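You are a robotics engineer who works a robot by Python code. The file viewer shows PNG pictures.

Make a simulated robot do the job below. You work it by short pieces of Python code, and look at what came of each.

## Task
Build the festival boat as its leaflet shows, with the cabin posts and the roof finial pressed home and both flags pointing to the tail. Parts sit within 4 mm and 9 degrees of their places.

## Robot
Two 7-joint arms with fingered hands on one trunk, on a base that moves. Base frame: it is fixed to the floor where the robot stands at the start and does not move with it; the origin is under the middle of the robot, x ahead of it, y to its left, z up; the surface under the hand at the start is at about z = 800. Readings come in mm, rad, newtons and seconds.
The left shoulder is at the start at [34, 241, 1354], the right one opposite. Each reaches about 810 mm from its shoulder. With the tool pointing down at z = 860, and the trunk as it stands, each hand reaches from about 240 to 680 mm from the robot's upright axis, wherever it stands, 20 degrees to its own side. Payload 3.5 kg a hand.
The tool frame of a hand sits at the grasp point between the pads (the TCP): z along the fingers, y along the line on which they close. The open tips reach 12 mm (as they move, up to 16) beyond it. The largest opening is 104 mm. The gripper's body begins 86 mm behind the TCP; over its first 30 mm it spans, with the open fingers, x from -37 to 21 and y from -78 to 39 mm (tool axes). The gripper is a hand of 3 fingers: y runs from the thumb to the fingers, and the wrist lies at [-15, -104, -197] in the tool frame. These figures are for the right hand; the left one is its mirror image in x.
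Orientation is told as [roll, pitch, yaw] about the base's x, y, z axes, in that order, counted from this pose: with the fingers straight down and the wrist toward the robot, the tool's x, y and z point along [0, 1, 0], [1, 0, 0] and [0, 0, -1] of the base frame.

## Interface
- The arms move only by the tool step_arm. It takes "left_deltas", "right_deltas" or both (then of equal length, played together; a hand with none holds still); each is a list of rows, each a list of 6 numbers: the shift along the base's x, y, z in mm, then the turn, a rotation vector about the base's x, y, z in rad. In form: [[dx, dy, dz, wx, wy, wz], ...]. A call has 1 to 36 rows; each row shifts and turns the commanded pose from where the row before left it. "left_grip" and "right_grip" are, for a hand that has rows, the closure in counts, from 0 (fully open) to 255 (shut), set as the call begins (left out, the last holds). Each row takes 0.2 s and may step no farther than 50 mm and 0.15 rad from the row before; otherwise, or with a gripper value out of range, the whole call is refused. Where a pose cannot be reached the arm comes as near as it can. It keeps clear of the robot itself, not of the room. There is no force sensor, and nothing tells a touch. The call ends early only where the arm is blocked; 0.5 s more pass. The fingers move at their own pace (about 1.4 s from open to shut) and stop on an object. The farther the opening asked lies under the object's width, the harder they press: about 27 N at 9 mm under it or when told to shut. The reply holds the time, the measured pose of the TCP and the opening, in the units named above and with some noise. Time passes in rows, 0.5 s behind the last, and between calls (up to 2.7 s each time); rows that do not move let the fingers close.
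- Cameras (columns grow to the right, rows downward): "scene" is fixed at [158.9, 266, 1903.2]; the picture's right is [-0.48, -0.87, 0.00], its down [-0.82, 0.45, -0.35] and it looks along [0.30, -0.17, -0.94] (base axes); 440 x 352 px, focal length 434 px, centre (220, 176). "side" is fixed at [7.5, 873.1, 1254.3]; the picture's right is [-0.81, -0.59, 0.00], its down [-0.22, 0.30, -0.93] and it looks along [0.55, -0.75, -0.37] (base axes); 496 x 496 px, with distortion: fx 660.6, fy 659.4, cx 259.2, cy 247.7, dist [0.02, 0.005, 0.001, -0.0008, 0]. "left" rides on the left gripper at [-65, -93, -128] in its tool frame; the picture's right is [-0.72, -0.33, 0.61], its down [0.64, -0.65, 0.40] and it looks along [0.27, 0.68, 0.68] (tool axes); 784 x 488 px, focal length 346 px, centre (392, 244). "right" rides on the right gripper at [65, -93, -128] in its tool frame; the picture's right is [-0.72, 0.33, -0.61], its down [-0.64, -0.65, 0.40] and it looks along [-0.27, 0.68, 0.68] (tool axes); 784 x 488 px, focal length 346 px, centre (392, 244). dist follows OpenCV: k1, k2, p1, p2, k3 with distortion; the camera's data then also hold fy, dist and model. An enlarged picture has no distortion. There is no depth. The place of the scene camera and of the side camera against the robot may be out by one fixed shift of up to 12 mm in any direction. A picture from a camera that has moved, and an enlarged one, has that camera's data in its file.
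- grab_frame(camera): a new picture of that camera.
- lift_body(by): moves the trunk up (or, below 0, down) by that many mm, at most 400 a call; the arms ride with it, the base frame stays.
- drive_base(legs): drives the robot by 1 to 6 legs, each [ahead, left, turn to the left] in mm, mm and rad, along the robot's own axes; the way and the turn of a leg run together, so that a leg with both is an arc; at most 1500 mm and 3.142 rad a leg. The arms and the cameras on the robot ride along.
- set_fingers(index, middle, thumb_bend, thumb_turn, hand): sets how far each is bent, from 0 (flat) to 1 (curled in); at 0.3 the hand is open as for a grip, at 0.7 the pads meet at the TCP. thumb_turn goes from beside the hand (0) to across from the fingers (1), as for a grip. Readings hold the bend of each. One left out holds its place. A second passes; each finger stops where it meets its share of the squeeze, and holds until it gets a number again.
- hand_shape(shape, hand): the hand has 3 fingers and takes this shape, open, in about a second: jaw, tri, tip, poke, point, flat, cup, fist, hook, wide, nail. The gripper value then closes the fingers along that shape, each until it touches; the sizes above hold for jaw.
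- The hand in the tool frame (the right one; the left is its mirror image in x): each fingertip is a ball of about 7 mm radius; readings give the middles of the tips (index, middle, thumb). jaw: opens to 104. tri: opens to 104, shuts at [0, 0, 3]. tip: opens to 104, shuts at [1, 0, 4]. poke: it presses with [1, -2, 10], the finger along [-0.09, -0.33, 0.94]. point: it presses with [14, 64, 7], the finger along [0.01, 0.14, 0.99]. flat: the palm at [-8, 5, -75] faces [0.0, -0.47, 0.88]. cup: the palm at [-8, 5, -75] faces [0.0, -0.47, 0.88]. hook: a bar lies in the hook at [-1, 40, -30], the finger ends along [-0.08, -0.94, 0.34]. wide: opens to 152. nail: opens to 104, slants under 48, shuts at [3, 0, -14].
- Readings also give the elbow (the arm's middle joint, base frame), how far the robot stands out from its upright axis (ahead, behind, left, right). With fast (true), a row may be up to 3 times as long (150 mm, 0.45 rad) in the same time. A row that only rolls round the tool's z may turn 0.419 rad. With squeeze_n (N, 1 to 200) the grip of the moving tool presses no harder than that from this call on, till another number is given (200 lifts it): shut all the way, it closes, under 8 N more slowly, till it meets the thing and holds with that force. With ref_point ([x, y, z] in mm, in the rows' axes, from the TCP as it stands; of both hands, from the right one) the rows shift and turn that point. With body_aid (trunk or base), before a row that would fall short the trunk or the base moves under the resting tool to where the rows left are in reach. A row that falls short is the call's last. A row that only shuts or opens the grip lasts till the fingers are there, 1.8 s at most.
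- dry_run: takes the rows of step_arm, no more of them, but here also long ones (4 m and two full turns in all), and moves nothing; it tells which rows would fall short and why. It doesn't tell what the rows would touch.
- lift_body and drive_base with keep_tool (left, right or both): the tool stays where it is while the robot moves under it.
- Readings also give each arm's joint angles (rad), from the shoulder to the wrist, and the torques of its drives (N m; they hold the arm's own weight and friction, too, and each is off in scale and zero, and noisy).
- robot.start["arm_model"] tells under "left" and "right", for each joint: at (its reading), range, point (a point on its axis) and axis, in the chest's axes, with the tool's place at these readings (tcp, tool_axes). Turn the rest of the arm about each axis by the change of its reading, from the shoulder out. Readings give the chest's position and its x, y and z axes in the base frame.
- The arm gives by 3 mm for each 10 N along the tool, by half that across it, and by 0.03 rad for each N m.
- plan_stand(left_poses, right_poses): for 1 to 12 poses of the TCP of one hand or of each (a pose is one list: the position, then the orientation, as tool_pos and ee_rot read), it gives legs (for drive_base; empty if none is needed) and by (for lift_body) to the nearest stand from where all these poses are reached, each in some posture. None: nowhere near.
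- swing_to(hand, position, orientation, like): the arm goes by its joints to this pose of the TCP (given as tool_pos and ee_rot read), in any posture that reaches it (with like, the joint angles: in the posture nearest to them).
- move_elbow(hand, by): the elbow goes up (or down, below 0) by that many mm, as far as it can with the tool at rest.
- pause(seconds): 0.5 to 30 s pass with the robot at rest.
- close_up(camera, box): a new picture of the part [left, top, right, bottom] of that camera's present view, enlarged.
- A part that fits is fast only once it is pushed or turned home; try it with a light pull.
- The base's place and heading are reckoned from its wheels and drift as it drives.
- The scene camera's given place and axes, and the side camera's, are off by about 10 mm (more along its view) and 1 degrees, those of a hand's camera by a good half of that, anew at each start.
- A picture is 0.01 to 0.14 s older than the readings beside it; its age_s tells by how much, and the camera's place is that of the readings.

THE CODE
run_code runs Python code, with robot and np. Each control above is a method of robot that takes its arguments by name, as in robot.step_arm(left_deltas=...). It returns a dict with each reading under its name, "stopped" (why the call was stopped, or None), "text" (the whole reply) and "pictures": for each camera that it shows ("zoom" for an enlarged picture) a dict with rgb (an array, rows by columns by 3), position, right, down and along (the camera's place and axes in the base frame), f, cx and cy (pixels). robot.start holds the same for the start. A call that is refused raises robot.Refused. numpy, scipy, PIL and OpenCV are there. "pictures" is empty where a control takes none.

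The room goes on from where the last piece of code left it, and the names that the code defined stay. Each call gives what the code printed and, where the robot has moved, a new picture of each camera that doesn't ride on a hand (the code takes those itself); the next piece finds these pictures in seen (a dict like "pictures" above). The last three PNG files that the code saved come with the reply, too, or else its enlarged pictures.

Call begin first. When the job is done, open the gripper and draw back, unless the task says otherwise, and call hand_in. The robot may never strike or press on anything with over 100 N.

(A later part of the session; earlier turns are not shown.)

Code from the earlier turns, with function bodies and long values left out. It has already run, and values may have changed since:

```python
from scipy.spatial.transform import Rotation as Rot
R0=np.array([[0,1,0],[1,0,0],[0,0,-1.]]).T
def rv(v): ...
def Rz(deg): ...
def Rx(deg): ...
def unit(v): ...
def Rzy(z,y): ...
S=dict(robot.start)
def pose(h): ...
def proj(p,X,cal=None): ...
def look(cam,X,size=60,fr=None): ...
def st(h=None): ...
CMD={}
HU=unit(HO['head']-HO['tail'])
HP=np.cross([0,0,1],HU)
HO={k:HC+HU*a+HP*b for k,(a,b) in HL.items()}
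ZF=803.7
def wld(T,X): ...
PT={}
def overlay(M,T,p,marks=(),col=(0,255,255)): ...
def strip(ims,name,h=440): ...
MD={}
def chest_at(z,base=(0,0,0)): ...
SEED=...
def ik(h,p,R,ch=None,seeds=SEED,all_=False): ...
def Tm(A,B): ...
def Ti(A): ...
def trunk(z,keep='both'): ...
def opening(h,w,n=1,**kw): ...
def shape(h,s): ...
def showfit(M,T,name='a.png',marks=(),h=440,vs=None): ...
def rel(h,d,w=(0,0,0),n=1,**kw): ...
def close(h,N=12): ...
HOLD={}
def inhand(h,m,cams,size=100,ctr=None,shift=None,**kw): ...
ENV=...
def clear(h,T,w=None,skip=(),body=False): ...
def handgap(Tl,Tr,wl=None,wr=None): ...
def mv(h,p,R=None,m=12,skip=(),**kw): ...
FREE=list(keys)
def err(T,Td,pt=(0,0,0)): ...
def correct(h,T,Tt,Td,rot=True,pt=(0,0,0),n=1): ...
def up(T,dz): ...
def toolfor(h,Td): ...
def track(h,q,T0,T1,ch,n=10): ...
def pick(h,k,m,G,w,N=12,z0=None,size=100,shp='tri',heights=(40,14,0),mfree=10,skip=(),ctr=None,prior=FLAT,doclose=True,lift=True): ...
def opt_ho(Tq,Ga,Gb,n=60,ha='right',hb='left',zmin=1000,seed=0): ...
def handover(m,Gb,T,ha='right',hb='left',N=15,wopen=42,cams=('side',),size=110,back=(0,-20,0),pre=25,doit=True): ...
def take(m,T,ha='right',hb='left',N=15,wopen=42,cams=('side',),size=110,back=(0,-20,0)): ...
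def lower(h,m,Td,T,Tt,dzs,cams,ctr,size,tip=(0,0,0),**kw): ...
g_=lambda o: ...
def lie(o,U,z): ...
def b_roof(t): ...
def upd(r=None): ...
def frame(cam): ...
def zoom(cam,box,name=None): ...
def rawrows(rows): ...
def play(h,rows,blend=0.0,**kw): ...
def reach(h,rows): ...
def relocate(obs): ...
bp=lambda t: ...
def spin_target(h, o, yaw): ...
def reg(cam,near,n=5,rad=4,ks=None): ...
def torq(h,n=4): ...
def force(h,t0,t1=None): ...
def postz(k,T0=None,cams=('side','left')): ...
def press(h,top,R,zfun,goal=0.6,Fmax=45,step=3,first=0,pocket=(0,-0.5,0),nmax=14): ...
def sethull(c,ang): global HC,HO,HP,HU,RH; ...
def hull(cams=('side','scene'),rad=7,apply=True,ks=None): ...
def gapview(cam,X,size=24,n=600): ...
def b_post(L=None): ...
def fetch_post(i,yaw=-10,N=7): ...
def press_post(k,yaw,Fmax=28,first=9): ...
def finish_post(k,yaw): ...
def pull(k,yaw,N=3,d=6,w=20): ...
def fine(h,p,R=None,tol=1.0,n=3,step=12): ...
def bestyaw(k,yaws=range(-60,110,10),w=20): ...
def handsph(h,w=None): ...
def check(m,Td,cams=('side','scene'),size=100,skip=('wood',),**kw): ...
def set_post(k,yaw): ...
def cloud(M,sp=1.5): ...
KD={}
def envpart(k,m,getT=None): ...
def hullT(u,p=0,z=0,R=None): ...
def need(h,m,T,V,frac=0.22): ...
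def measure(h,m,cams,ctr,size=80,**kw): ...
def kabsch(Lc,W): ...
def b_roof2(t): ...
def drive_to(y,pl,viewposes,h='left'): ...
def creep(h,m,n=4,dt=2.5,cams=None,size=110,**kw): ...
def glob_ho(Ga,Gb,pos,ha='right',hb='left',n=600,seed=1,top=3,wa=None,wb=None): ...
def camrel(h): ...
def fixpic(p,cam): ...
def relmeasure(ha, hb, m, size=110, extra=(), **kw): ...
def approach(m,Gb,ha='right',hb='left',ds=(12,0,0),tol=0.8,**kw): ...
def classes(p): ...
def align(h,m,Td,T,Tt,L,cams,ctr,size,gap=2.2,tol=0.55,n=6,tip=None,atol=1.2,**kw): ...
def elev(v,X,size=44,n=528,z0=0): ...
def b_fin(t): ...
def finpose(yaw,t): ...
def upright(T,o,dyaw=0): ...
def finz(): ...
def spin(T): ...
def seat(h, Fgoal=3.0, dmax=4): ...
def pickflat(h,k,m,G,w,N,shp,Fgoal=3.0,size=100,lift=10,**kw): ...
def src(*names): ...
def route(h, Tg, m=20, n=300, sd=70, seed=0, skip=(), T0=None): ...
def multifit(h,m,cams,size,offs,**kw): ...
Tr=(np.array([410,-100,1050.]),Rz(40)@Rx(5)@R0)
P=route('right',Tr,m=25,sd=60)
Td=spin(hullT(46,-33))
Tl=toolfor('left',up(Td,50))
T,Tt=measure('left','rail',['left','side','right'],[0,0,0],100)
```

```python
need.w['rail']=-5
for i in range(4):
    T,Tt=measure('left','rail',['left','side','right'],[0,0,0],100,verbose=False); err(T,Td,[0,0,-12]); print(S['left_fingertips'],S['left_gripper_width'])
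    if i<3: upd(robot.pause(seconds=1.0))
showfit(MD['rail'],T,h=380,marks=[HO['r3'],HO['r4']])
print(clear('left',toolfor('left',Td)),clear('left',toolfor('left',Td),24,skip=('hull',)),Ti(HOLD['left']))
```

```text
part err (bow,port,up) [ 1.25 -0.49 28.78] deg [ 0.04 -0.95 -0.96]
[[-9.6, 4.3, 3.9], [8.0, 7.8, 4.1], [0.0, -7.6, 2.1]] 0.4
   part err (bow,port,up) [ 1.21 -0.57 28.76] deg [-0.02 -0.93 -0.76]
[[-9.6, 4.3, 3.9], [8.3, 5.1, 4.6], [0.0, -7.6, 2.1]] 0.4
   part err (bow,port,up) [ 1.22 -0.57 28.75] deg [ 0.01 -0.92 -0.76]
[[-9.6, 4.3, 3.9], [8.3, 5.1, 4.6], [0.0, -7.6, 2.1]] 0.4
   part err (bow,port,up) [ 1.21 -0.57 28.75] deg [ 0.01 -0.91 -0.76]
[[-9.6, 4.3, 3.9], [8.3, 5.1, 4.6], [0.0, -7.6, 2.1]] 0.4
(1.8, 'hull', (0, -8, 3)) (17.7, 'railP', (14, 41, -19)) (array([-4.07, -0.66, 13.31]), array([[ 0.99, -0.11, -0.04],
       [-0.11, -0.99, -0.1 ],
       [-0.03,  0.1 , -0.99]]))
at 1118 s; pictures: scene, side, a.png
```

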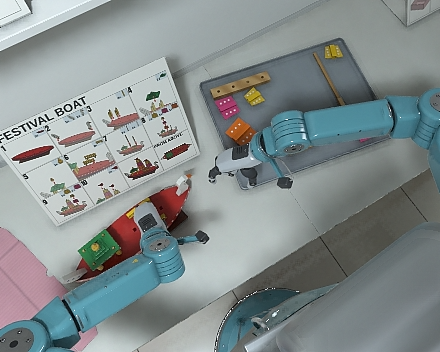

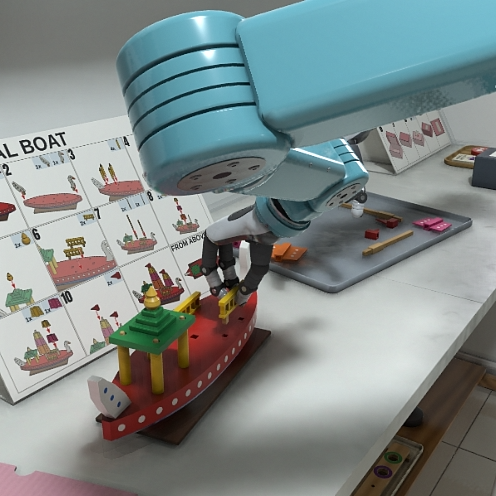

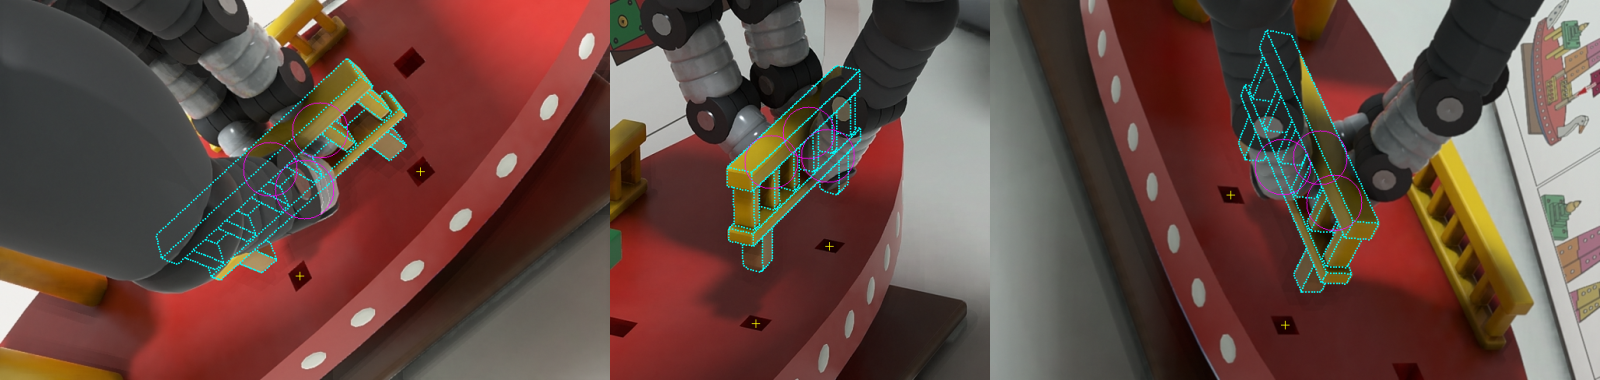

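```python
for k in('r3','r4'):
    if k in FREE: FREE.remove(k)
cams=['left','side','right']
T,Tt,ok=align('left','rail',Td,T,Tt,12,cams,[0,0,0],100,atol=0.9,verbose=False); print(ok)
showfit(MD['rail'],T,h=380,marks=[HO['r3'],HO['r4']])
```

```text
reg left ['m2'] [ 1.07 -0.6   0.8 ] [-0.16 -0.25  0.03] rms 0.0
reg right ['m2'] [ 1.13 -0.17  0.53] [ 0.29 -0.56 -0.8 ] rms 0.0
   part err (bow,port,up) [-0.71 -1.14 15.54] deg [0.51 3.28 1.09]
reg left ['m2'] [ 0.17 -0.81 -0.02] [-0.09 -0.02 -0.11] rms 0.0
reg right ['m2'] [ 1.05 -0.03  0.62] [ 0.41 -0.55 -0.72] rms 0.0
   part err (bow,port,up) [-0.53  0.03 14.26] deg [0.5  2.27 3.33]
reg left ['m2'] [ 0.77 -0.54  0.63] [-0.14 -0.19  0.01] rms 0.0
reg right ['m2'] [1.19 0.13 0.86] [ 0.63 -0.66 -0.78] rms 0.0
   part err (bow,port,up) [-0.31 -0.13 14.22] deg [-1.23 -0.01  1.19]
reg left no holes
reg right ['m2'] [ 1.13 -0.11  0.59] [ 0.36 -0.58 -0.79] rms 0.0
   part err (bow,port,up) [ 0.23  0.83 14.42] deg [0.45 0.95 1.52]
reg left no holes
reg right ['m2'] [ 1.11 -0.13  0.56] [ 0.33 -0.57 -0.79] rms 0.0
   part err (bow,port,up) [-1.13 -0.12 13.8 ] deg [-0.1  -0.5   1.03]
reg left no holes
reg right ['m2'] [0.96 0.06 0.64] [ 0.46 -0.52 -0.64] rms 0.0
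   part err (bow,port,up) [ 0.04  0.07 14.26] deg [0.12 0.53 0.09]
True
at 1122 s; pictures: scene, side, a.png
```

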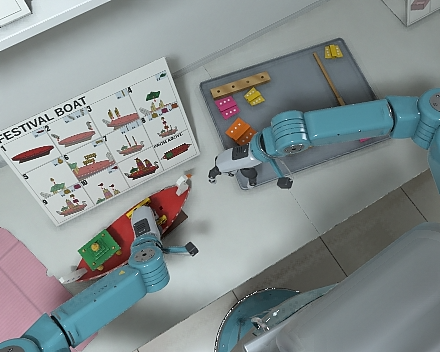

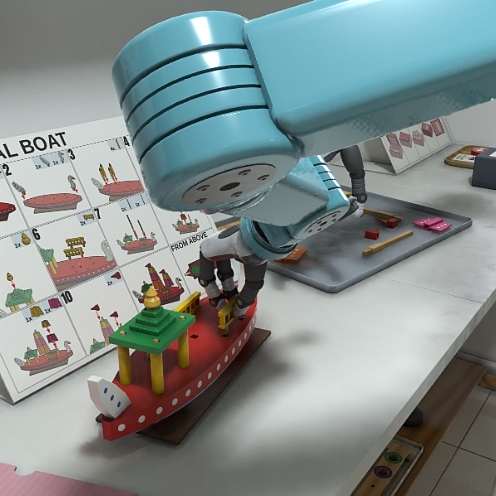

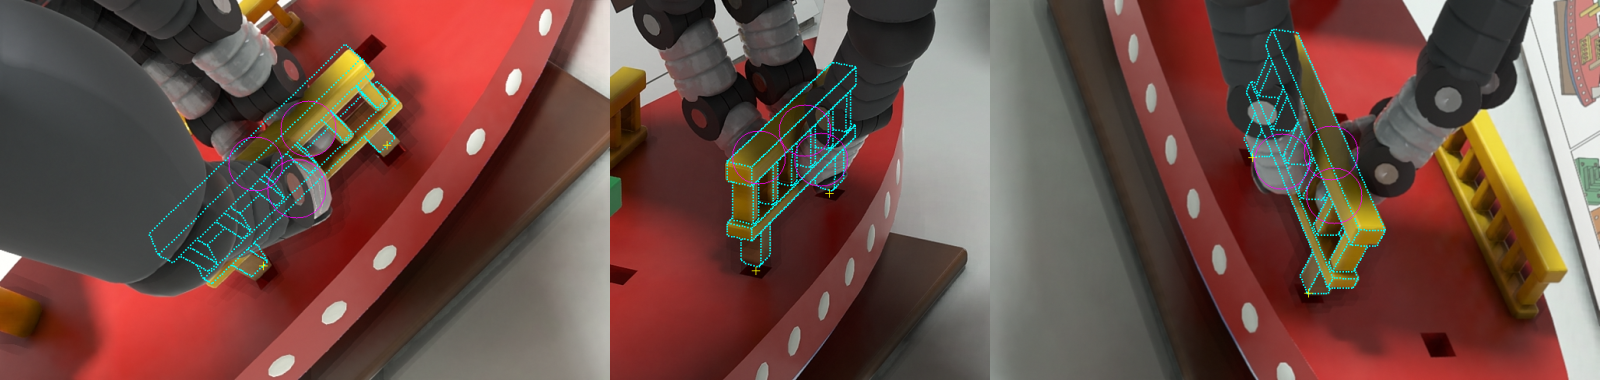

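```python
cams=['side','right']
T,Tt=measure('left','rail',cams,[0,0,0],100); e,a=err(T,Td,[0,0,-12])
if np.hypot(*e[:2])<1.0 and np.abs(a).max()<1.3:
    T,Tt,ok=lower('left','rail',Td,T,Tt,[8,4,0.5],cams,[0,0,0],100,tip=[0,0,-12],verbose=False); print(ok)
showfit(MD['rail'],T,h=380)
```

```text
reg right ['m2'] [0.96 0.06 0.65] [ 0.46 -0.52 -0.64] rms 0.0
fit: d [-0.68  0.1   0.25] [-0.03  1.12 -0.82] shift [0. 0. 0. 0.] [(230, 0.1), (215, 0.13)] sd [0.34 0.15 0.19 0.36 0.46 0.4 ]
   part err (bow,port,up) [ 1.01 -0.02 14.51] deg [ 0.14 -0.59 -0.73]
at 1122 s; pictures: a.png
```

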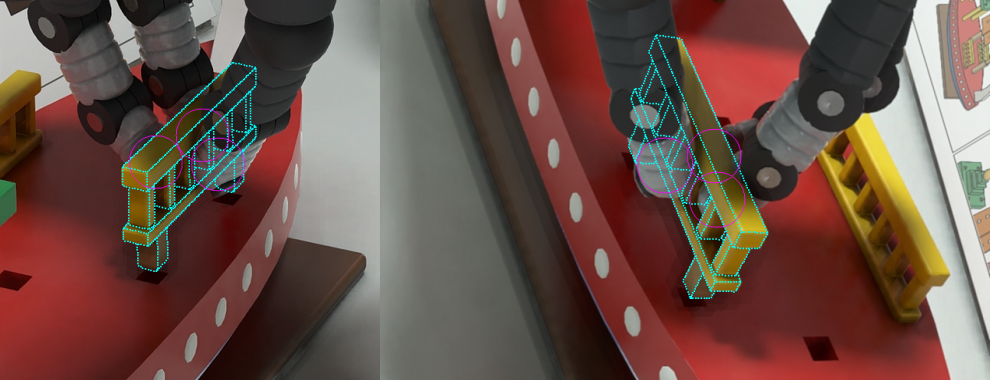

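```python
from PIL import Image, ImageDraw
def holesq(k,w=3.2): return [HO[k]+HU*a*w+HP*b*w for a,b in[(1,1),(1,-1),(-1,-1),(-1,1),(1,1)]]
ims=[]
for k in('r3','r4'):
    v=look('left',HO[k],25); im=overlay(MD['rail'],T,v)
    im=Image.fromarray(np.array(im)) if not isinstance(im,Image.Image) else im
    d=ImageDraw.Draw(im); d.line([tuple(p) for p in proj(v,np.array(holesq(k)))],fill=(255,255,0),width=1); ims.append(im)
print(type(overlay(MD['rail'],T,v)))
strip([np.array(i) for i in ims],'a.png',488)
```

```text
<class 'numpy.ndarray'>
at 1122 s; pictures: a.png
```

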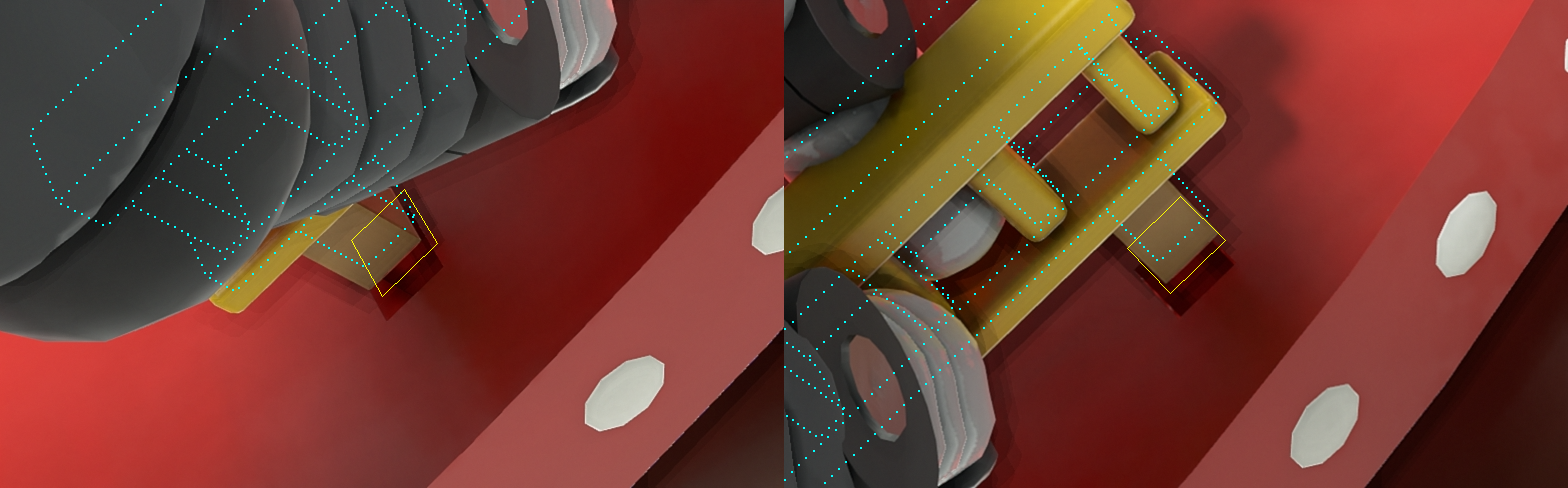

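```python
for i in range(4):
    e=(wld(T,[0,0,-12])-wld(Td,[0,0,-12])); rel('left',np.r_[-0.8*e[:2],14.0-e[2]])
    T,Tt=measure('left','rail',cams,[0,0,0],100,verbose=False); e,a=err(T,Td,[0,0,-12])
    if np.hypot(*e[:2])<0.6: break
if np.hypot(*e[:2])<0.9 and np.abs(a).max()<1.5:
    T,Tt,ok=lower('left','rail',Td,T,Tt,[8,4,0.5],cams,[0,0,0],100,tip=[0,0,-12],verbose=False); print(ok)
showfit(MD['rail'],T,h=380)
```

```text
reg right ['m2'] [ 1.16 -0.18  0.55] [ 0.3  -0.58 -0.83] rms 0.0
   part err (bow,port,up) [ 1.01 -0.11 14.23] deg [ 0.07 -0.49 -1.21]
reg right ['m2'] [ 1.12 -0.14  0.56] [ 0.33 -0.57 -0.79] rms 0.0
   part err (bow,port,up) [ 0.31  0.28 13.39] deg [ 0.4  -0.84 -0.42]
reg right ['m2'] [ 1.09 -0.12  0.56] [ 0.33 -0.56 -0.77] rms 0.0
   part err (bow,port,up) [-0.28  0.04  8.84] deg [ 0.06 -0.61  0.01]
reg right ['m1', 'm2'] [ 0.99 -0.26  0.76] [ 0.7  -0.49 -0.57] rms 0.0
   part err (bow,port,up) [-0.14  0.02  4.44] deg [ 0.04 -0.15  0.01]
reg right ['m1', 'm2'] [ 1.02 -0.24  0.68] [ 0.67 -0.49 -0.77] rms 0.0
   part err (bow,port,up) [ 0.18 -0.11  0.48] deg [ 0.58 -0.39  0.27]
True
at 1126 s; pictures: scene, side, a.png
```

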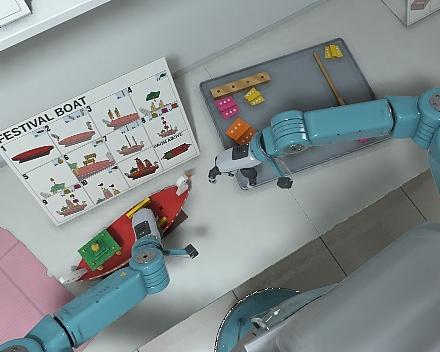

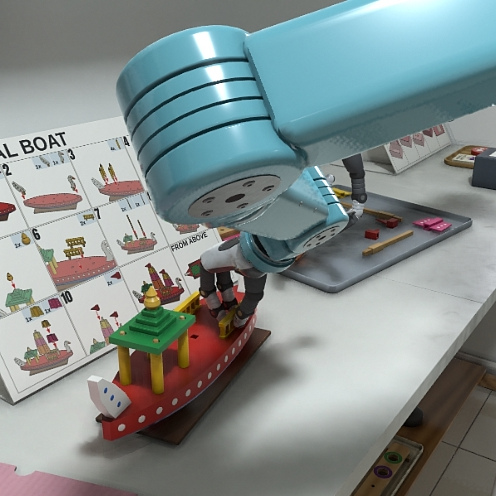

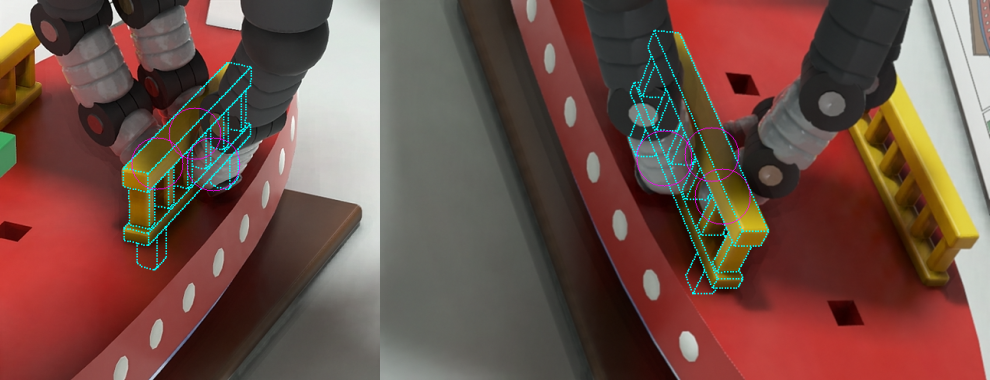

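```python
opening('left',14,2); opening('left',25,2); print(S['left_fingertips'])
rel('left',[0,0,6],n=2); T=check('rail',Td,('side','right'))
rel('left',[0,0,24],n=4); T=check('rail',Td,('side','right'))
envpart('railS','rail',lambda:hullT(46,-33)); 
mv('left',CMD['left'][0]+[0,0,130],m=5,step=25)
T=check('rail',Td,('side','right','scene')); showfit(MD['rail'],T,h=380); hull()
```

```text
[[-9.2, 19.5, 4.1], [9.5, 19.7, 4.3], [-0.8, -21.2, 3.4]]
reg right ['m1', 'm2'] [ 1.01 -0.27  0.67] [ 0.6  -0.49 -0.69] rms 0.0
   part err (bow,port,up) [ 0.13 -0.08  0.24] deg [0.42 0.08 0.25]
reg right ['m1', 'm2'] [ 1.05 -0.43  0.68] [ 0.76 -0.46 -0.84] rms 0.0
   part err (bow,port,up) [0.09 0.06 0.02] deg [1.37 0.19 0.16]
left err [-1.16 -2.96 -0.14] [-0.39  0.09 -0.12] deg
reg right ['m1', 'm2'] [ 0.89 -0.19  0.56] [ 0.81 -0.36 -1.05] rms 0.0
   part err (bow,port,up) [ 0.2  -0.2   0.31] deg [-0.57  0.1   0.07]
hull moved [-0.   -0.03] -0.0 deg; n 3 med 0.02
at 1133 s; pictures: scene, side, a.png
```

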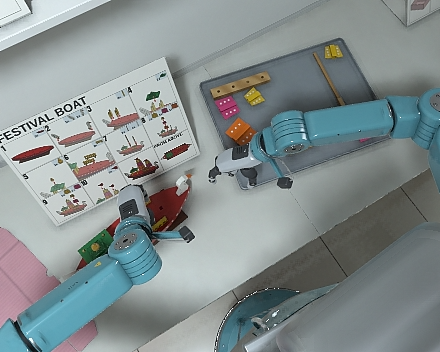

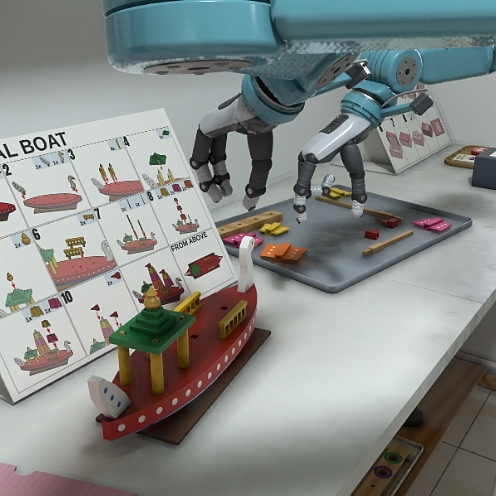

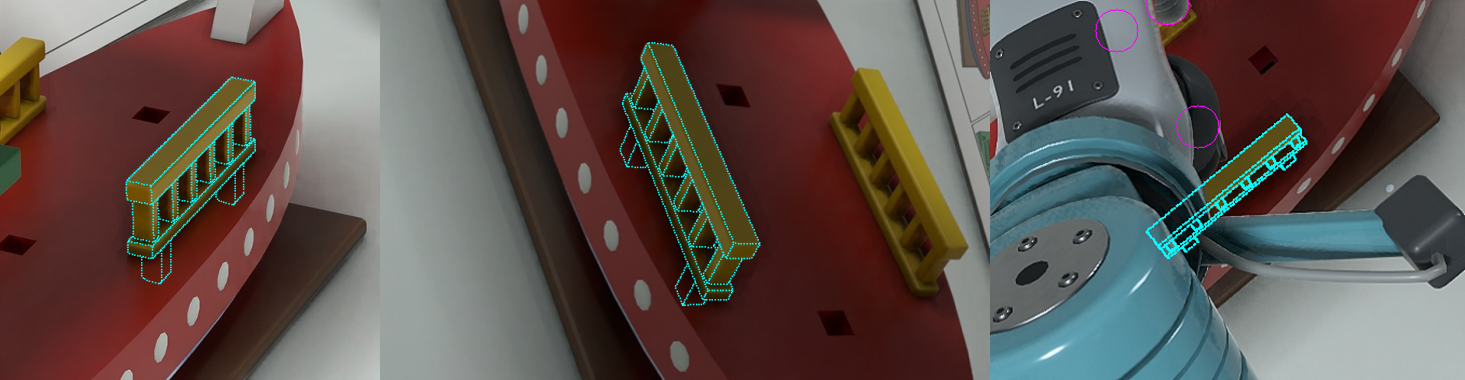

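```python
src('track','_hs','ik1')
print(SEED, PT['mastS'],PT['mastL'])
z=zoom('scene',[0,100,200,235]); Image.fromarray(z['rgb']).resize((1100,880)).save('a.png')
z=zoom('side',[0,110,250,400]); Image.fromarray(z['rgb']).resize((900,900)).save('b.png')
```

```text
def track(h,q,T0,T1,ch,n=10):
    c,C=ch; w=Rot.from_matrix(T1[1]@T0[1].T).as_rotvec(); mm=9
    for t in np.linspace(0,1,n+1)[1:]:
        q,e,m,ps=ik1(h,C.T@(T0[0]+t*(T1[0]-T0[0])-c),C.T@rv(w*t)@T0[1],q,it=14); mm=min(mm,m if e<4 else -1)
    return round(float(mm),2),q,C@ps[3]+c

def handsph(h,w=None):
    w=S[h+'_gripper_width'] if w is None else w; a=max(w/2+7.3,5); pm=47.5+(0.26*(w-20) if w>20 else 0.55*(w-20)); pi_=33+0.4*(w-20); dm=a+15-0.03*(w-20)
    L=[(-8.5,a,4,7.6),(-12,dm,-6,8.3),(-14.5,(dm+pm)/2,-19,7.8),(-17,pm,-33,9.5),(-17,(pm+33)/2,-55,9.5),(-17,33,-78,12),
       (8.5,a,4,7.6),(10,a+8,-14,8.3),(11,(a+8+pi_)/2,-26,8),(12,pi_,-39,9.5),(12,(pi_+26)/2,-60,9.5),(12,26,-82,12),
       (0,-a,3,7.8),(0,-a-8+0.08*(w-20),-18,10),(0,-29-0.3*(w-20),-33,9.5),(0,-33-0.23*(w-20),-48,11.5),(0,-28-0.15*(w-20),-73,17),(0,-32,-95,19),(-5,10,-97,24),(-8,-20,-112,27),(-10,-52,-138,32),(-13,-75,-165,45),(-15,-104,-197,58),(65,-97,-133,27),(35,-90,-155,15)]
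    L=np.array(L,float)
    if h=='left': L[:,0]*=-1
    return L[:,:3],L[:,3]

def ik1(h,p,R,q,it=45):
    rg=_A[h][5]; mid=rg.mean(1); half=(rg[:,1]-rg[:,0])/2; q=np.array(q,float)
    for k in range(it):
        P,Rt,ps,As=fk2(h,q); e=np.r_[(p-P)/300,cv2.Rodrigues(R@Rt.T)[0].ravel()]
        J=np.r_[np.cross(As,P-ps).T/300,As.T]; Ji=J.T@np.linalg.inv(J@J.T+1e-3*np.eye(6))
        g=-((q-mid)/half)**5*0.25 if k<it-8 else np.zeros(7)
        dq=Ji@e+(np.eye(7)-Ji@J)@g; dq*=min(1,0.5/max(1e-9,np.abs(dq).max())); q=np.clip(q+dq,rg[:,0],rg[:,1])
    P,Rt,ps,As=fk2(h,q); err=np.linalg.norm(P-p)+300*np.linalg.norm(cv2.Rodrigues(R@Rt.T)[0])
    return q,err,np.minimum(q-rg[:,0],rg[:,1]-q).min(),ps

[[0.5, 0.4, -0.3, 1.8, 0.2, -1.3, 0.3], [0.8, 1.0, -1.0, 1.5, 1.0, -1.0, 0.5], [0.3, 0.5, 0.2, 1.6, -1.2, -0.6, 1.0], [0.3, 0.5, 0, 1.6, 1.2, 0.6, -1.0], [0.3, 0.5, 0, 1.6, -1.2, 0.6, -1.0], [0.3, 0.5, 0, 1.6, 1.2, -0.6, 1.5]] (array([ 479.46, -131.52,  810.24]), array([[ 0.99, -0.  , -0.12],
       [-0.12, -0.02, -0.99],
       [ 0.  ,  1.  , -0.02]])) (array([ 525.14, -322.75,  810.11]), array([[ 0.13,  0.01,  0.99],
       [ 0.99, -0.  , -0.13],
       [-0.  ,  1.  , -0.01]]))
at 1133 s; pictures: a.png, b.png
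```

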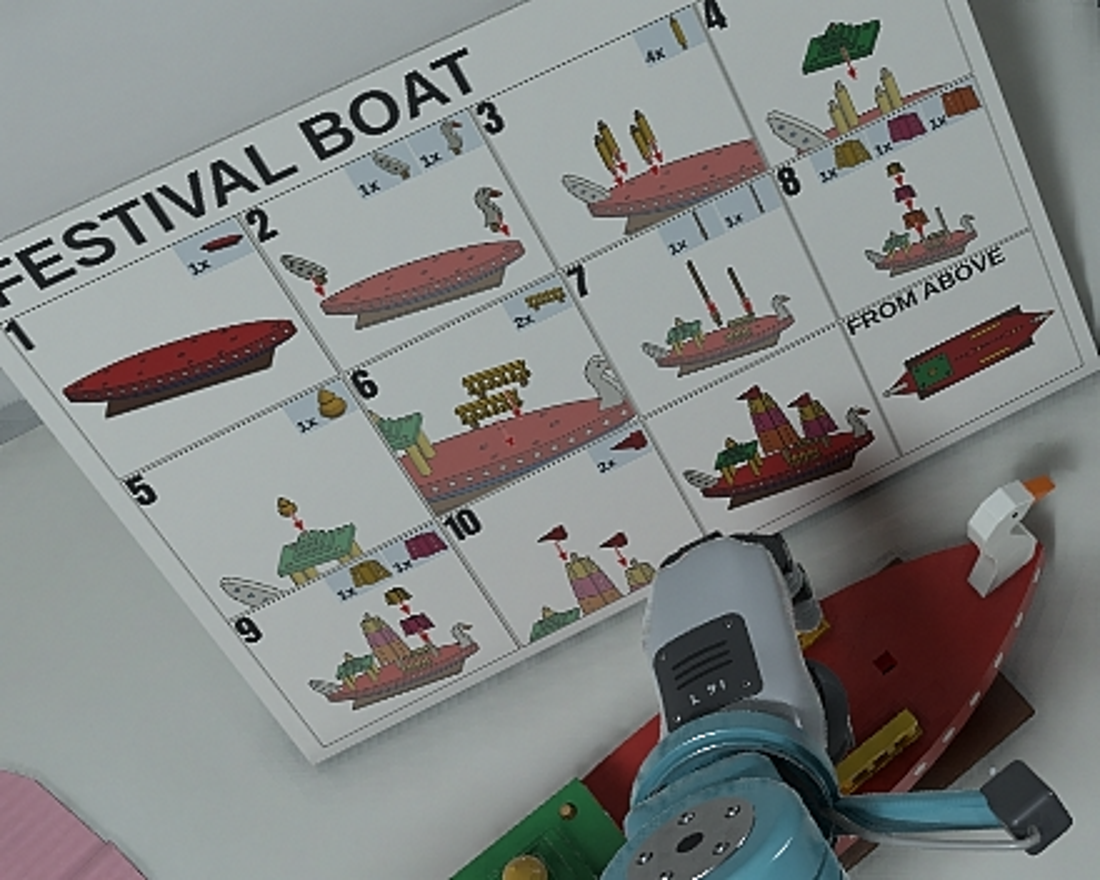

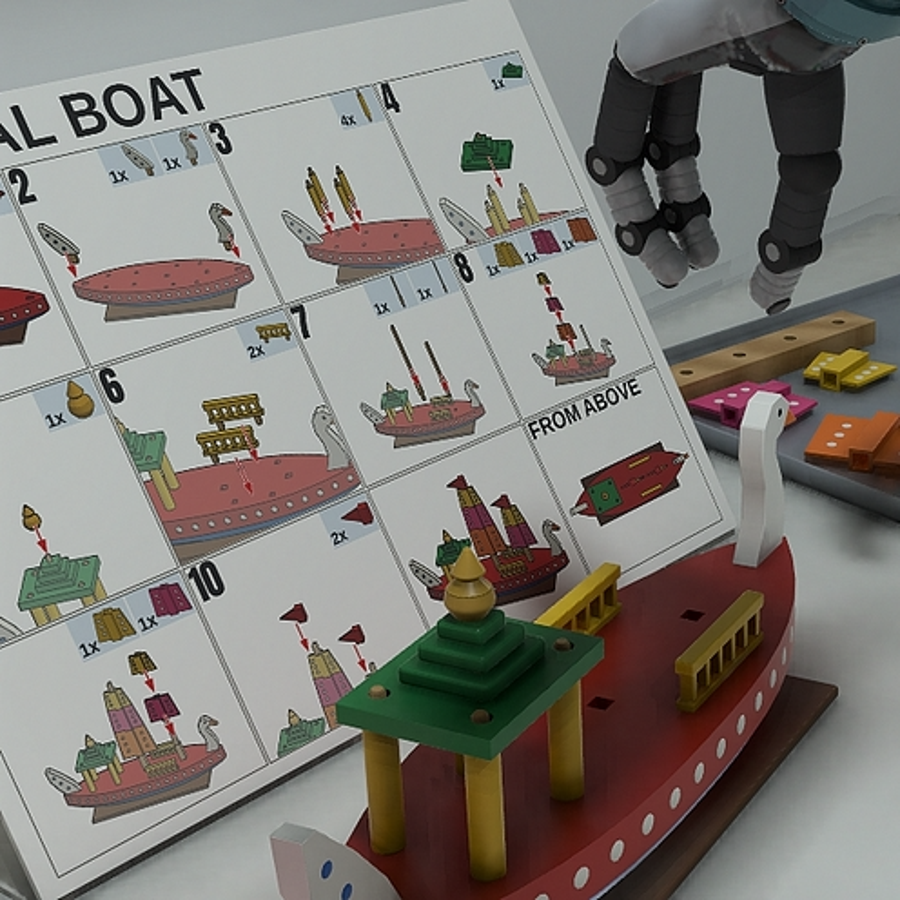

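```python
def ikbest(h,T,zs=(1100,1150,1200,1260,1320),ys=(115,)):
    out=[]
    for y in ys:
        for z in zs:
            o=ik(h,T[0],T[1],chest_at(z,(0,y,0)))
            out.append((y,z,None if o is None else (o[0],int(o[2][2]))))
    return out
def Gm(s,sx): return (np.array([0,5.0,s]),np.column_stack([[0,0,sx],np.cross([0,-1,0],[0,0,sx]),[0,-1,0]]).astype(float))
for k,s in(('mastL',120),('mastS',110)):
    for sx in(1,-1):
        Tp=Tm(PT[k],Gm(s,sx)); yaw=np.degrees(np.arctan2(Tp[1][1,1],Tp[1][0,1]))
        print(k,sx,'yaw',round(yaw),Tp[0].round(),'R',[o[1:] for o in ikbest('right',Tp)])
for k,u,s in(('mastL',5,125),('mastS',88,120)):
  for nm,z in(('toStern',-HU),('toPort',HP),('toBow',HU)):
    for sx in(1,-1):
        x=np.array([0,0,sx*1.]); T=(hullT(u,0,s)[0],np.column_stack([x,np.cross(z,x),z]))
        for h in('right','left'):
            o=[a[1:] for a in ikbest(h,T,zs=(1150,1260,1350))]
            if any(a[1] for a in o): print(k,nm,sx,h,o,clear(h,T,10)[:2])
```

```text
mastL 1 yaw -98 [ 644. -339.  814.] R [(1100, (0.44, 1073)), (1150, None), (1200, None), (1260, None), (1320, None)]
mastL -1 yaw 82 [ 644. -339.  814.] R [(1100, None), (1150, None), (1200, None), (1260, None), (1320, None)]
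mastS 1 yaw 173 [ 467. -241.  813.] R [(1100, (0.19, 1089)), (1150, (0.23, 1108)), (1200, (0.25, 1121)), (1260, None), (1320, None)]
mastS -1 yaw -7 [ 467. -241.  813.] R [(1100, (0.25, 959)), (1150, (0.38, 954)), (1200, (0.54, 971)), (1260, (0.76, 1010)), (1320, (1.0, 1137))]
mastL toStern 1 right [(1150, (0.55, 1013)), (1260, (0.22, 1010)), (1350, None)] (32.2, 'swan')
mastL toStern 1 left [(1150, (0.17, 883)), (1260, (0.22, 999)), (1350, (0.16, 1129))] (46.8, 'swan')
mastL toPort 1 left [(1150, (0.02, 1009)), (1260, (0.43, 1017)), (1350, (0.82, 1150))] (57.9, 'finial')
mastL toPort -1 right [(1150, (0.36, 960)), (1260, (0.33, 1029)), (1350, (0.19, 1118))] (53.2, 'roofT')
mastL toPort -1 left [(1150, (0.37, 844)), (1260, (0.37, 956)), (1350, (0.34, 1051))] (39.5, 'roofT')
mastL toBow 1 left [(1150, (0.22, 1049)), (1260, None), (1350, None)] (0.3, 'finial')
mastL toBow -1 left [(1150, (0.44, 861)), (1260, (0.74, 973)), (1350, (1.13, 1156))] (-8.7, 'finial')
mastS toStern 1 right [(1150, (0.78, 988)), (1260, (0.38, 997)), (1350, None)] (20.8, 'swan')
mastS toStern 1 left [(1150, (0.03, 920)), (1260, (0.02, 1060)), (1350, None)] (28.0, 'swan')
mastS toPort 1 left [(1150, (0.09, 942)), (1260, (0.5, 1007)), (1350, (0.89, 1091))] (52.9, 'swan')
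mastS toPort -1 right [(1150, (0.58, 924)), (1260, (0.58, 1026)), (1350, (0.45, 1111))] (58.9, 'swan')
mastS toPort -1 left [(1150, (0.25, 855)), (1260, (0.23, 968)), (1350, (0.18, 1074))] (58.9, 'swan')
mastS toBow 1 left [(1150, (0.4, 1039)), (1260, None), (1350, None)] (29.4, 'finial')
mastS toBow -1 left [(1150, (0.4, 857)), (1260, (0.73, 971)), (1350, (1.11, 1137))] (20.1, 'roofT')
at 1133 s; pictures: none, as the robot has not moved
```

```python
PARKL=(np.array([400,470,1060.]),R0)
mv('left',[430,330,1060],R0); mv('left',*PARKL)
mv('right',[450,-100,980],R0); shape('right','tri'); opening('right',24)
GL=Gm(115,1); Tp=Tm(PT['mastL'],GL)
x=np.array([0,0,1.]); RL=np.column_stack([x,np.cross(-HU,x),-HU])
def chain(h,Ts,zs,y=115):
    q=np.array(S[h+'_joint angles']); T0=pose(h)
    for T,z in zip(Ts,zs):
        m,q,e=track(h,q,T0,T,chest_at(z,(0,y,0)),12); print(T[0].round(),z,m,q.round(2),e.round(),clear(h,T)[:2]); T0=T
for zc in(1085,1110,1130):
    chain('right',[(np.array([560,-300,920.]),Rz(-50)@R0),up(Tp,70),Tp,up(Tp,100),(np.array([500,-250,1020.]),Rz(-30)@R0),(np.array([480,-50,1040.]),RL),(hullT(5,0,150)[0],RL),(hullT(5,0,115)[0],RL)],[1150,zc,zc,zc,1150,1200,1200,1200]); print()
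```

```text
[ 560. -300.  920.] 1150 0.14 [ 1.6   1.09 -1.47  1.77  0.85 -1.54  1.56] [ 246. -380. 1125.] (92.8, 'mastL')
[ 639. -338.  884.] 1085 0.24 [ 1.89  0.64 -1.74  0.93  1.1  -1.77  1.94] [ 365. -282. 1096.] (61.0, 'mastL')
[ 639. -338.  814.] 1085 0.24 [ 1.72  0.62 -1.65  0.88  1.01 -1.69  1.98] [ 367. -277. 1053.] (-0.7, 'table')
[ 639. -338.  914.] 1085 0.2 [ 1.96  0.63 -1.76  0.92  1.12 -1.81  1.91] [ 365. -281. 1111.] (90.5, 'mastL')
[ 500. -250. 1020.] 1150 0.31 [ 1.93  1.25 -1.53  2.11  1.1  -1.59  1.34] [ 204. -403. 1170.] (191.2, 'flagB')
[ 480.  -50. 1040.] 1200 0.43 [ 0.41  0.78 -0.28  1.73  2.24 -0.85  0.24] [ 154. -332.  993.] (150.6, 'rim2')
[ 477.  341. 1000.] 1200 0.37 [ 0.72 -0.03 -0.94  1.39  1.28 -0.28  0.76] [248. -94. 956.] (48.9, 'swan')
[477. 341. 965.] 1200 0.37 [ 0.71 -0.03 -0.97  1.29  1.69 -0.24  0.34] [245. -93. 953.] (26.1, 'swan')

[ 560. -300.  920.] 1150 0.14 [ 1.6   1.09 -1.47  1.77  0.85 -1.54  1.56] [ 246. -380. 1125.] (92.8, 'mastL')
[ 639. -338.  884.] 1110 0.28 [ 1.79  0.59 -1.69  0.83  1.05 -1.73  1.92] [ 364. -270. 1103.] (61.0, 'mastL')
[ 639. -338.  814.] 1110 0.28 [ 1.62  0.55 -1.57  0.74  0.93 -1.64  1.93] [ 366. -259. 1059.] (-0.7, 'table')
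[ 639. -338.  914.] 1110 0.23 [ 1.84  0.6  -1.68  0.84  1.05 -1.78  1.89] [ 363. -271. 1117.] (90.5, 'mastL')
[ 500. -250. 1020.] 1150 0.3 [ 1.93  1.25 -1.53  2.11  1.1  -1.59  1.34] [ 204. -403. 1170.] (191.2, 'flagB')
[ 480.  -50. 1040.] 1200 0.43 [ 0.41  0.78 -0.28  1.73  2.24 -0.85  0.24] [ 154. -332.  993.] (150.6, 'rim2')
[ 477.  341. 1000.] 1200 0.37 [ 0.72 -0.03 -0.94  1.39  1.28 -0.28  0.76] [248. -94. 956.] (48.9, 'swan')
[477. 341. 965.] 1200 0.37 [ 0.71 -0.03 -0.97  1.29  1.69 -0.24  0.34] [245. -93. 953.] (26.1, 'swan')

[ 560. -300.  920.] 1150 0.14 [ 1.6   1.09 -1.47  1.77  0.85 -1.54  1.56] [ 246. -380. 1125.] (92.8, 'mastL')
[ 639. -338.  884.] 1130 0.31 [ 1.71  0.54 -1.63  0.73  0.99 -1.69  1.89] [ 363. -257. 1108.] (61.0, 'mastL')
[ 639. -338.  814.] 1130 0.32 [ 1.54  0.47 -1.47  0.59  0.84 -1.58  1.87] [ 365. -237. 1064.] (-0.7, 'table')
[ 639. -338.  914.] 1130 0.25 [ 1.75  0.55 -1.59  0.75  0.96 -1.75  1.85] [ 362. -260. 1120.] (90.5, 'mastL')
[ 500. -250. 1020.] 1150 0.28 [ 1.93  1.25 -1.53  2.11  1.1  -1.59  1.34] [ 204. -403. 1170.] (191.2, 'flagB')
[ 480.  -50. 1040.] 1200 0.43 [ 0.41  0.78 -0.28  1.73  2.24 -0.85  0.24] [ 154. -332.  993.] (150.6, 'rim2')
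[ 477.  341. 1000.] 1200 0.37 [ 0.72 -0.03 -0.94  1.39  1.28 -0.28  0.76] [248. -94. 956.] (48.9, 'swan')
[477. 341. 965.] 1200 0.37 [ 0.71 -0.03 -0.97  1.29  1.69 -0.24  0.34] [245. -93. 953.] (26.1, 'swan')
at 1141 s; pictures: scene, side
```

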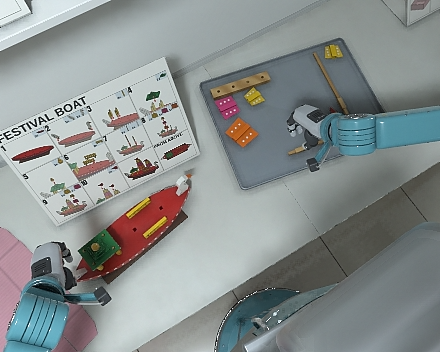

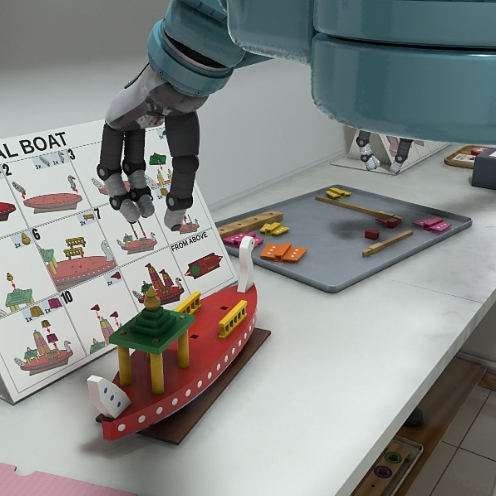

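```python
def Gfloor(k,G,z=ZF+11.5):
    p,R=Tm(PT[k],G); y=unit([R[0,1],R[1,1],0]); return Tm(Ti(PT[k]),(np.array([p[0],p[1],z]),Rzy([0,0,-1],y)))
trunk(1150); mv('right',[560,-300,930],Rz(-50)@R0); trunk(1110)
GL=Gfloor('mastL',Gm(112,1)); Tp=Tm(PT['mastL'],GL); print(Tp,clear('right',Tp,24,skip=('table','mastL')))
pick('right','mastL','mastL',(GL[0]+PT['mastL'][1].T@[0,0,2.5],GL[1]),22,size=200,heights=(35,12,0),doclose=False,ctr=[0,0,100])
strip(pick.ims[-2:],'a.png',440); st()
```

```text
(array([ 636.16, -337.84,  815.2 ]), array([[ 0.99, -0.13, -0.  ],
       [-0.13, -0.99, -0.  ],
       [ 0.  , -0.  , -1.  ]])) (40.6, 'yel2', (10, 27, -14))
 at 35 part seen off by [0.54 1.97 0.13] 0.0 deg; edges 507 / 628 tool [ 0.84  1.09 34.07]
 at 12 part seen off by [-0.87  2.22  0.16] 0.0 deg; edges 459 / 626 tool [ 0.34  1.79 11.67]
 at 0 part seen off by [0.   1.21 0.15] 0.1 deg; edges 477 / 626 tool [0.24 1.09 0.27]
left [400.68, 470.69, 1060.07] [-0.002, 0.0, -0.0017] w 25.5 q [2.278, 1.59, -1.408, 2.342, 1.578, -1.574, 0.756] elb [118.63, 658.41, 1121.67]
right [636.4, -336.75, 817.97] [0.001, 0.001, -1.7047] w 20.9 q [1.494, 0.565, -1.255, 0.826, 0.677, -1.735, 1.894] elb [357.98, -266.92, 1039.37]
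chest [79.1, 114.9, 1112.2] [0.9767, -0.0053, -0.2147] base [3.7, 114.8, -0.005]
at 1156 s; pictures: scene, side, a.png
```

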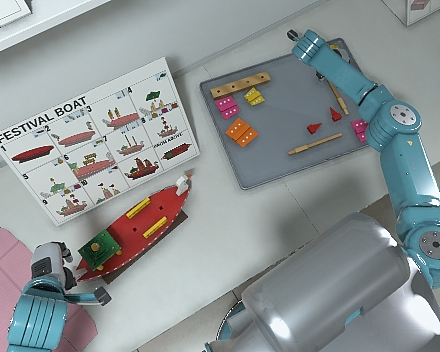

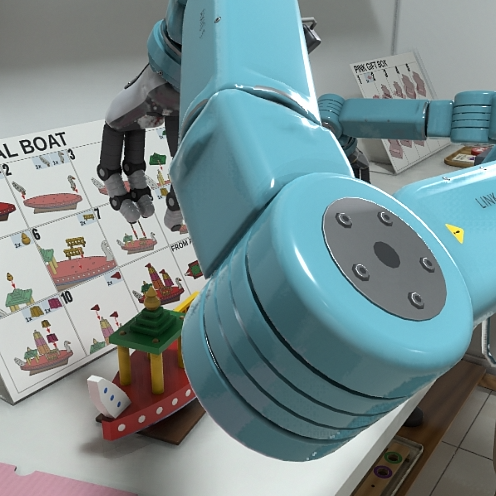

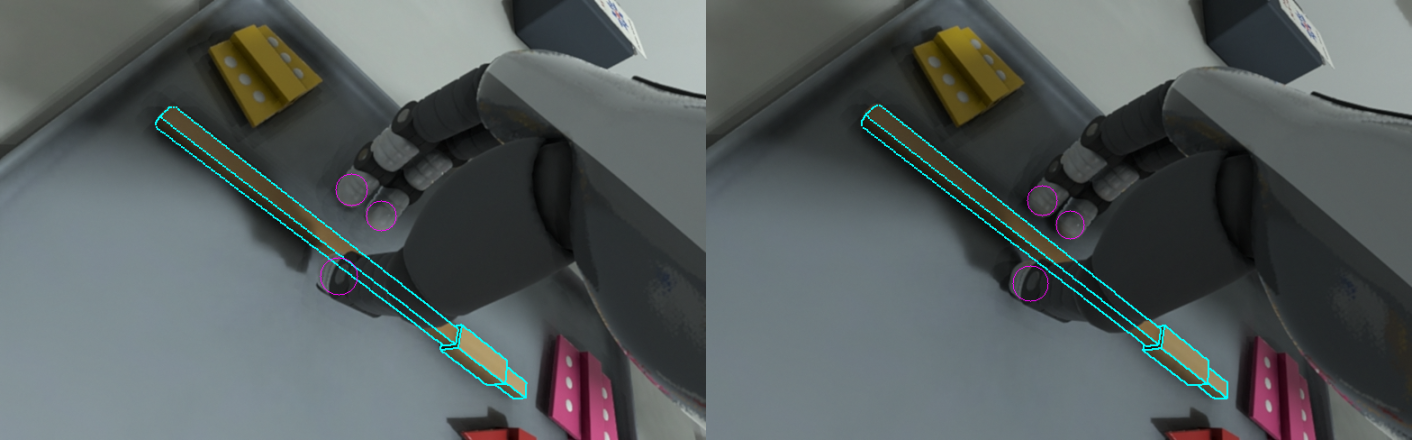

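```python
T=Tm(pose('right'),HOLD['right']); seat.t0=torq('right',3); rel('right',[0,0,-2.5],n=2); seat('right',2.0)
HOLD['right']=Tm(Ti(pose('right')),T); close('right',8); rel('right',[0,0,14],n=5); ENV.pop('mastL',None)
creep.R=GL[1]
T=creep('right','mastL',n=3,dt=2,cams=['right','scene'],size=220); showfit(MD['mastL'],T)
```

```text
seated after 0 mm; F [0.1 0.6 2.5] z 816.57
right closed 0.5 [[9.0, 7.1, 4.5], [-8.6, 8.3, 4.3], [0.1, -11.5, 4.2]]
1162.0 [ -2.81   5.56 110.59] [ 3.25 -4.27  1.07] 0.2 px [454.6 403. ]
1164.0 [ -2.82   5.65 110.6 ] [ 2.15 -2.92  1.27] 0.5 px [461.5 407.2]
1166.0 [ -2.79   5.71 110.59] [ 2.11 -2.89  1.31] 0.5 px [460.4 407.9]
at 1166 s; pictures: scene, side, a.png
```

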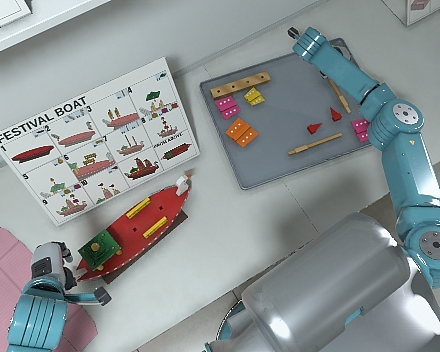

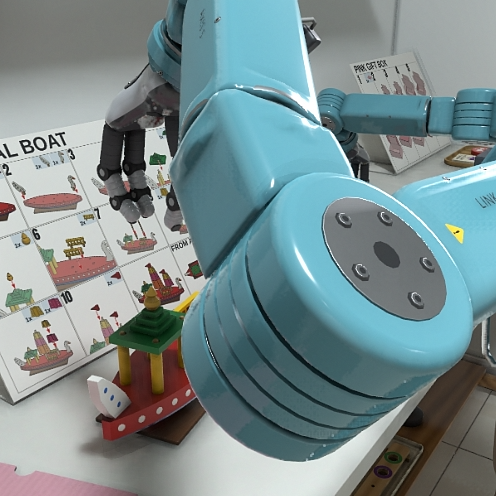

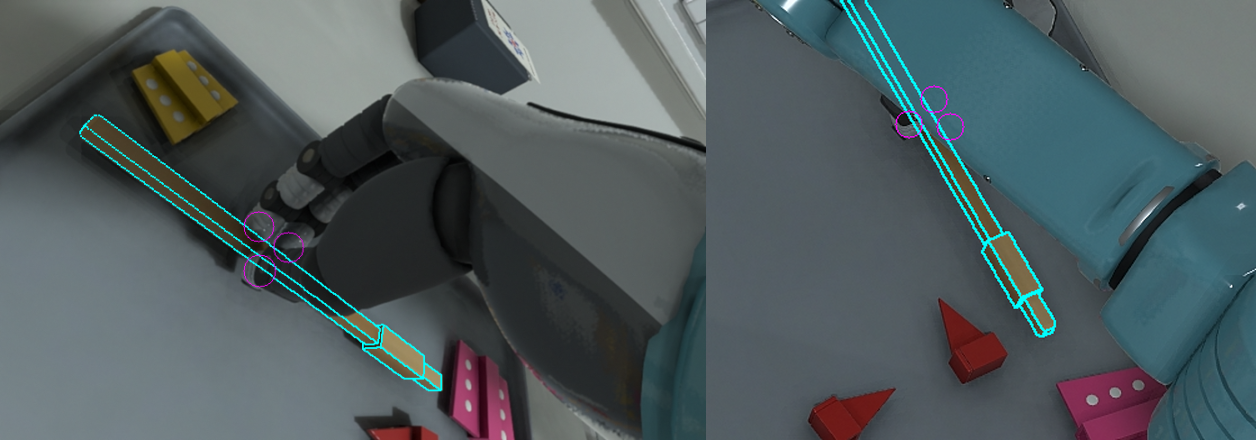

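```python
HELD={}
def partclear(h,T,m=None,skip=()):
    m=m or HELD.get(h)
    if not m: return (999,'')
    if m not in KD: KD[m]=cloud(MD[m])
    X=wld(Tm(T,HOLD[h]),KD[m].data[::max(1,len(KD[m].data)//150)]); o=[(round(float(f(X).min()),1),'part-'+k) for k,f in ENV.items() if k not in skip]
    if 'hand' not in skip:
        ot='left' if h=='right' else 'right'; C,r=handsph(ot); o.append((round(float((np.linalg.norm(X[:,None]-wld(pose(ot),C)[None],axis=2)-r).min()),1),'part-hand'))
    return min(o)
def mvh(h,p,R=None,m=12,mp=None,skip=(),**kw):
    R=CMD[h][1] if R is None else R; p0,Ra=CMD[h]; w=Rot.from_matrix(R@Ra.T).as_rotvec()
    c=min(partclear(h,(p0+t*(np.array(p)-p0),rv(w*t)@Ra),skip=skip) for t in np.linspace(0,1,25)[1:])
    if c[0]<(m if mp is None else mp): raise RuntimeError('clearance %s'%(c,))
    return mv(h,p,R,m=m,skip=skip,**kw)
HELD['right']='mastL'; need.w['mastL']=-9; need.w['mastS']=-9
rel('right',[0,0,30],n=3)
mvh('right',[620,-335,930],step=20)
mvh('right',[510,-260,1010],Rz(-40)@R0,step=22,astep=0.09); trunk(1200)
T=inhand('right','mastL',['right'],220,verbose=False); print(Ti(HOLD['right'])[0],S['right_gripper_width'])
mvh('right',[460,-50,1040],RL,step=22,astep=0.09)
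T=inhand('right','mastL',['right','side'],240); print(Ti(HOLD['right']),S['right_gripper_width']); showfit(MD['mastL'],T); st()
```

```text
[ -1.31   7.01 110.46] 0.5
fit: d [ 1.1  -0.25 -0.17] [ 0.03 -1.24 -6.77] shift [0. 0. 0. 0.] [(478, 0.07), (0, 0)] sd [0.19 0.26 0.23 0.32 0.23 0.79]
(array([ -2.06,   7.02, 110.68]), array([[-0.02, -1.  ,  0.03],
       [-0.02, -0.03, -1.  ],
       [ 1.  , -0.02, -0.02]])) 0.6
left [400.68, 470.29, 1061.37] [-0.002, 0.0, -0.0017] w 25.5 q [2.042, 1.632, -1.639, 2.388, 1.302, -1.302, 0.796] elb [80.63, 658.2, 1197.37]
right [460.02, -48.79, 1040.47] [1.567, 0.002, 0.2313] w 0.6 q [0.59, 1.098, -0.74, 1.826, 2.813, -0.616, -0.175] elb [154.81, -384.18, 1067.57]
chest [50.5, 115.6, 1199.8] [0.9911, -0.0054, -0.1331] base [3.7, 114.8, -0.005]
at 1179 s; pictures: scene, side, a.png
```

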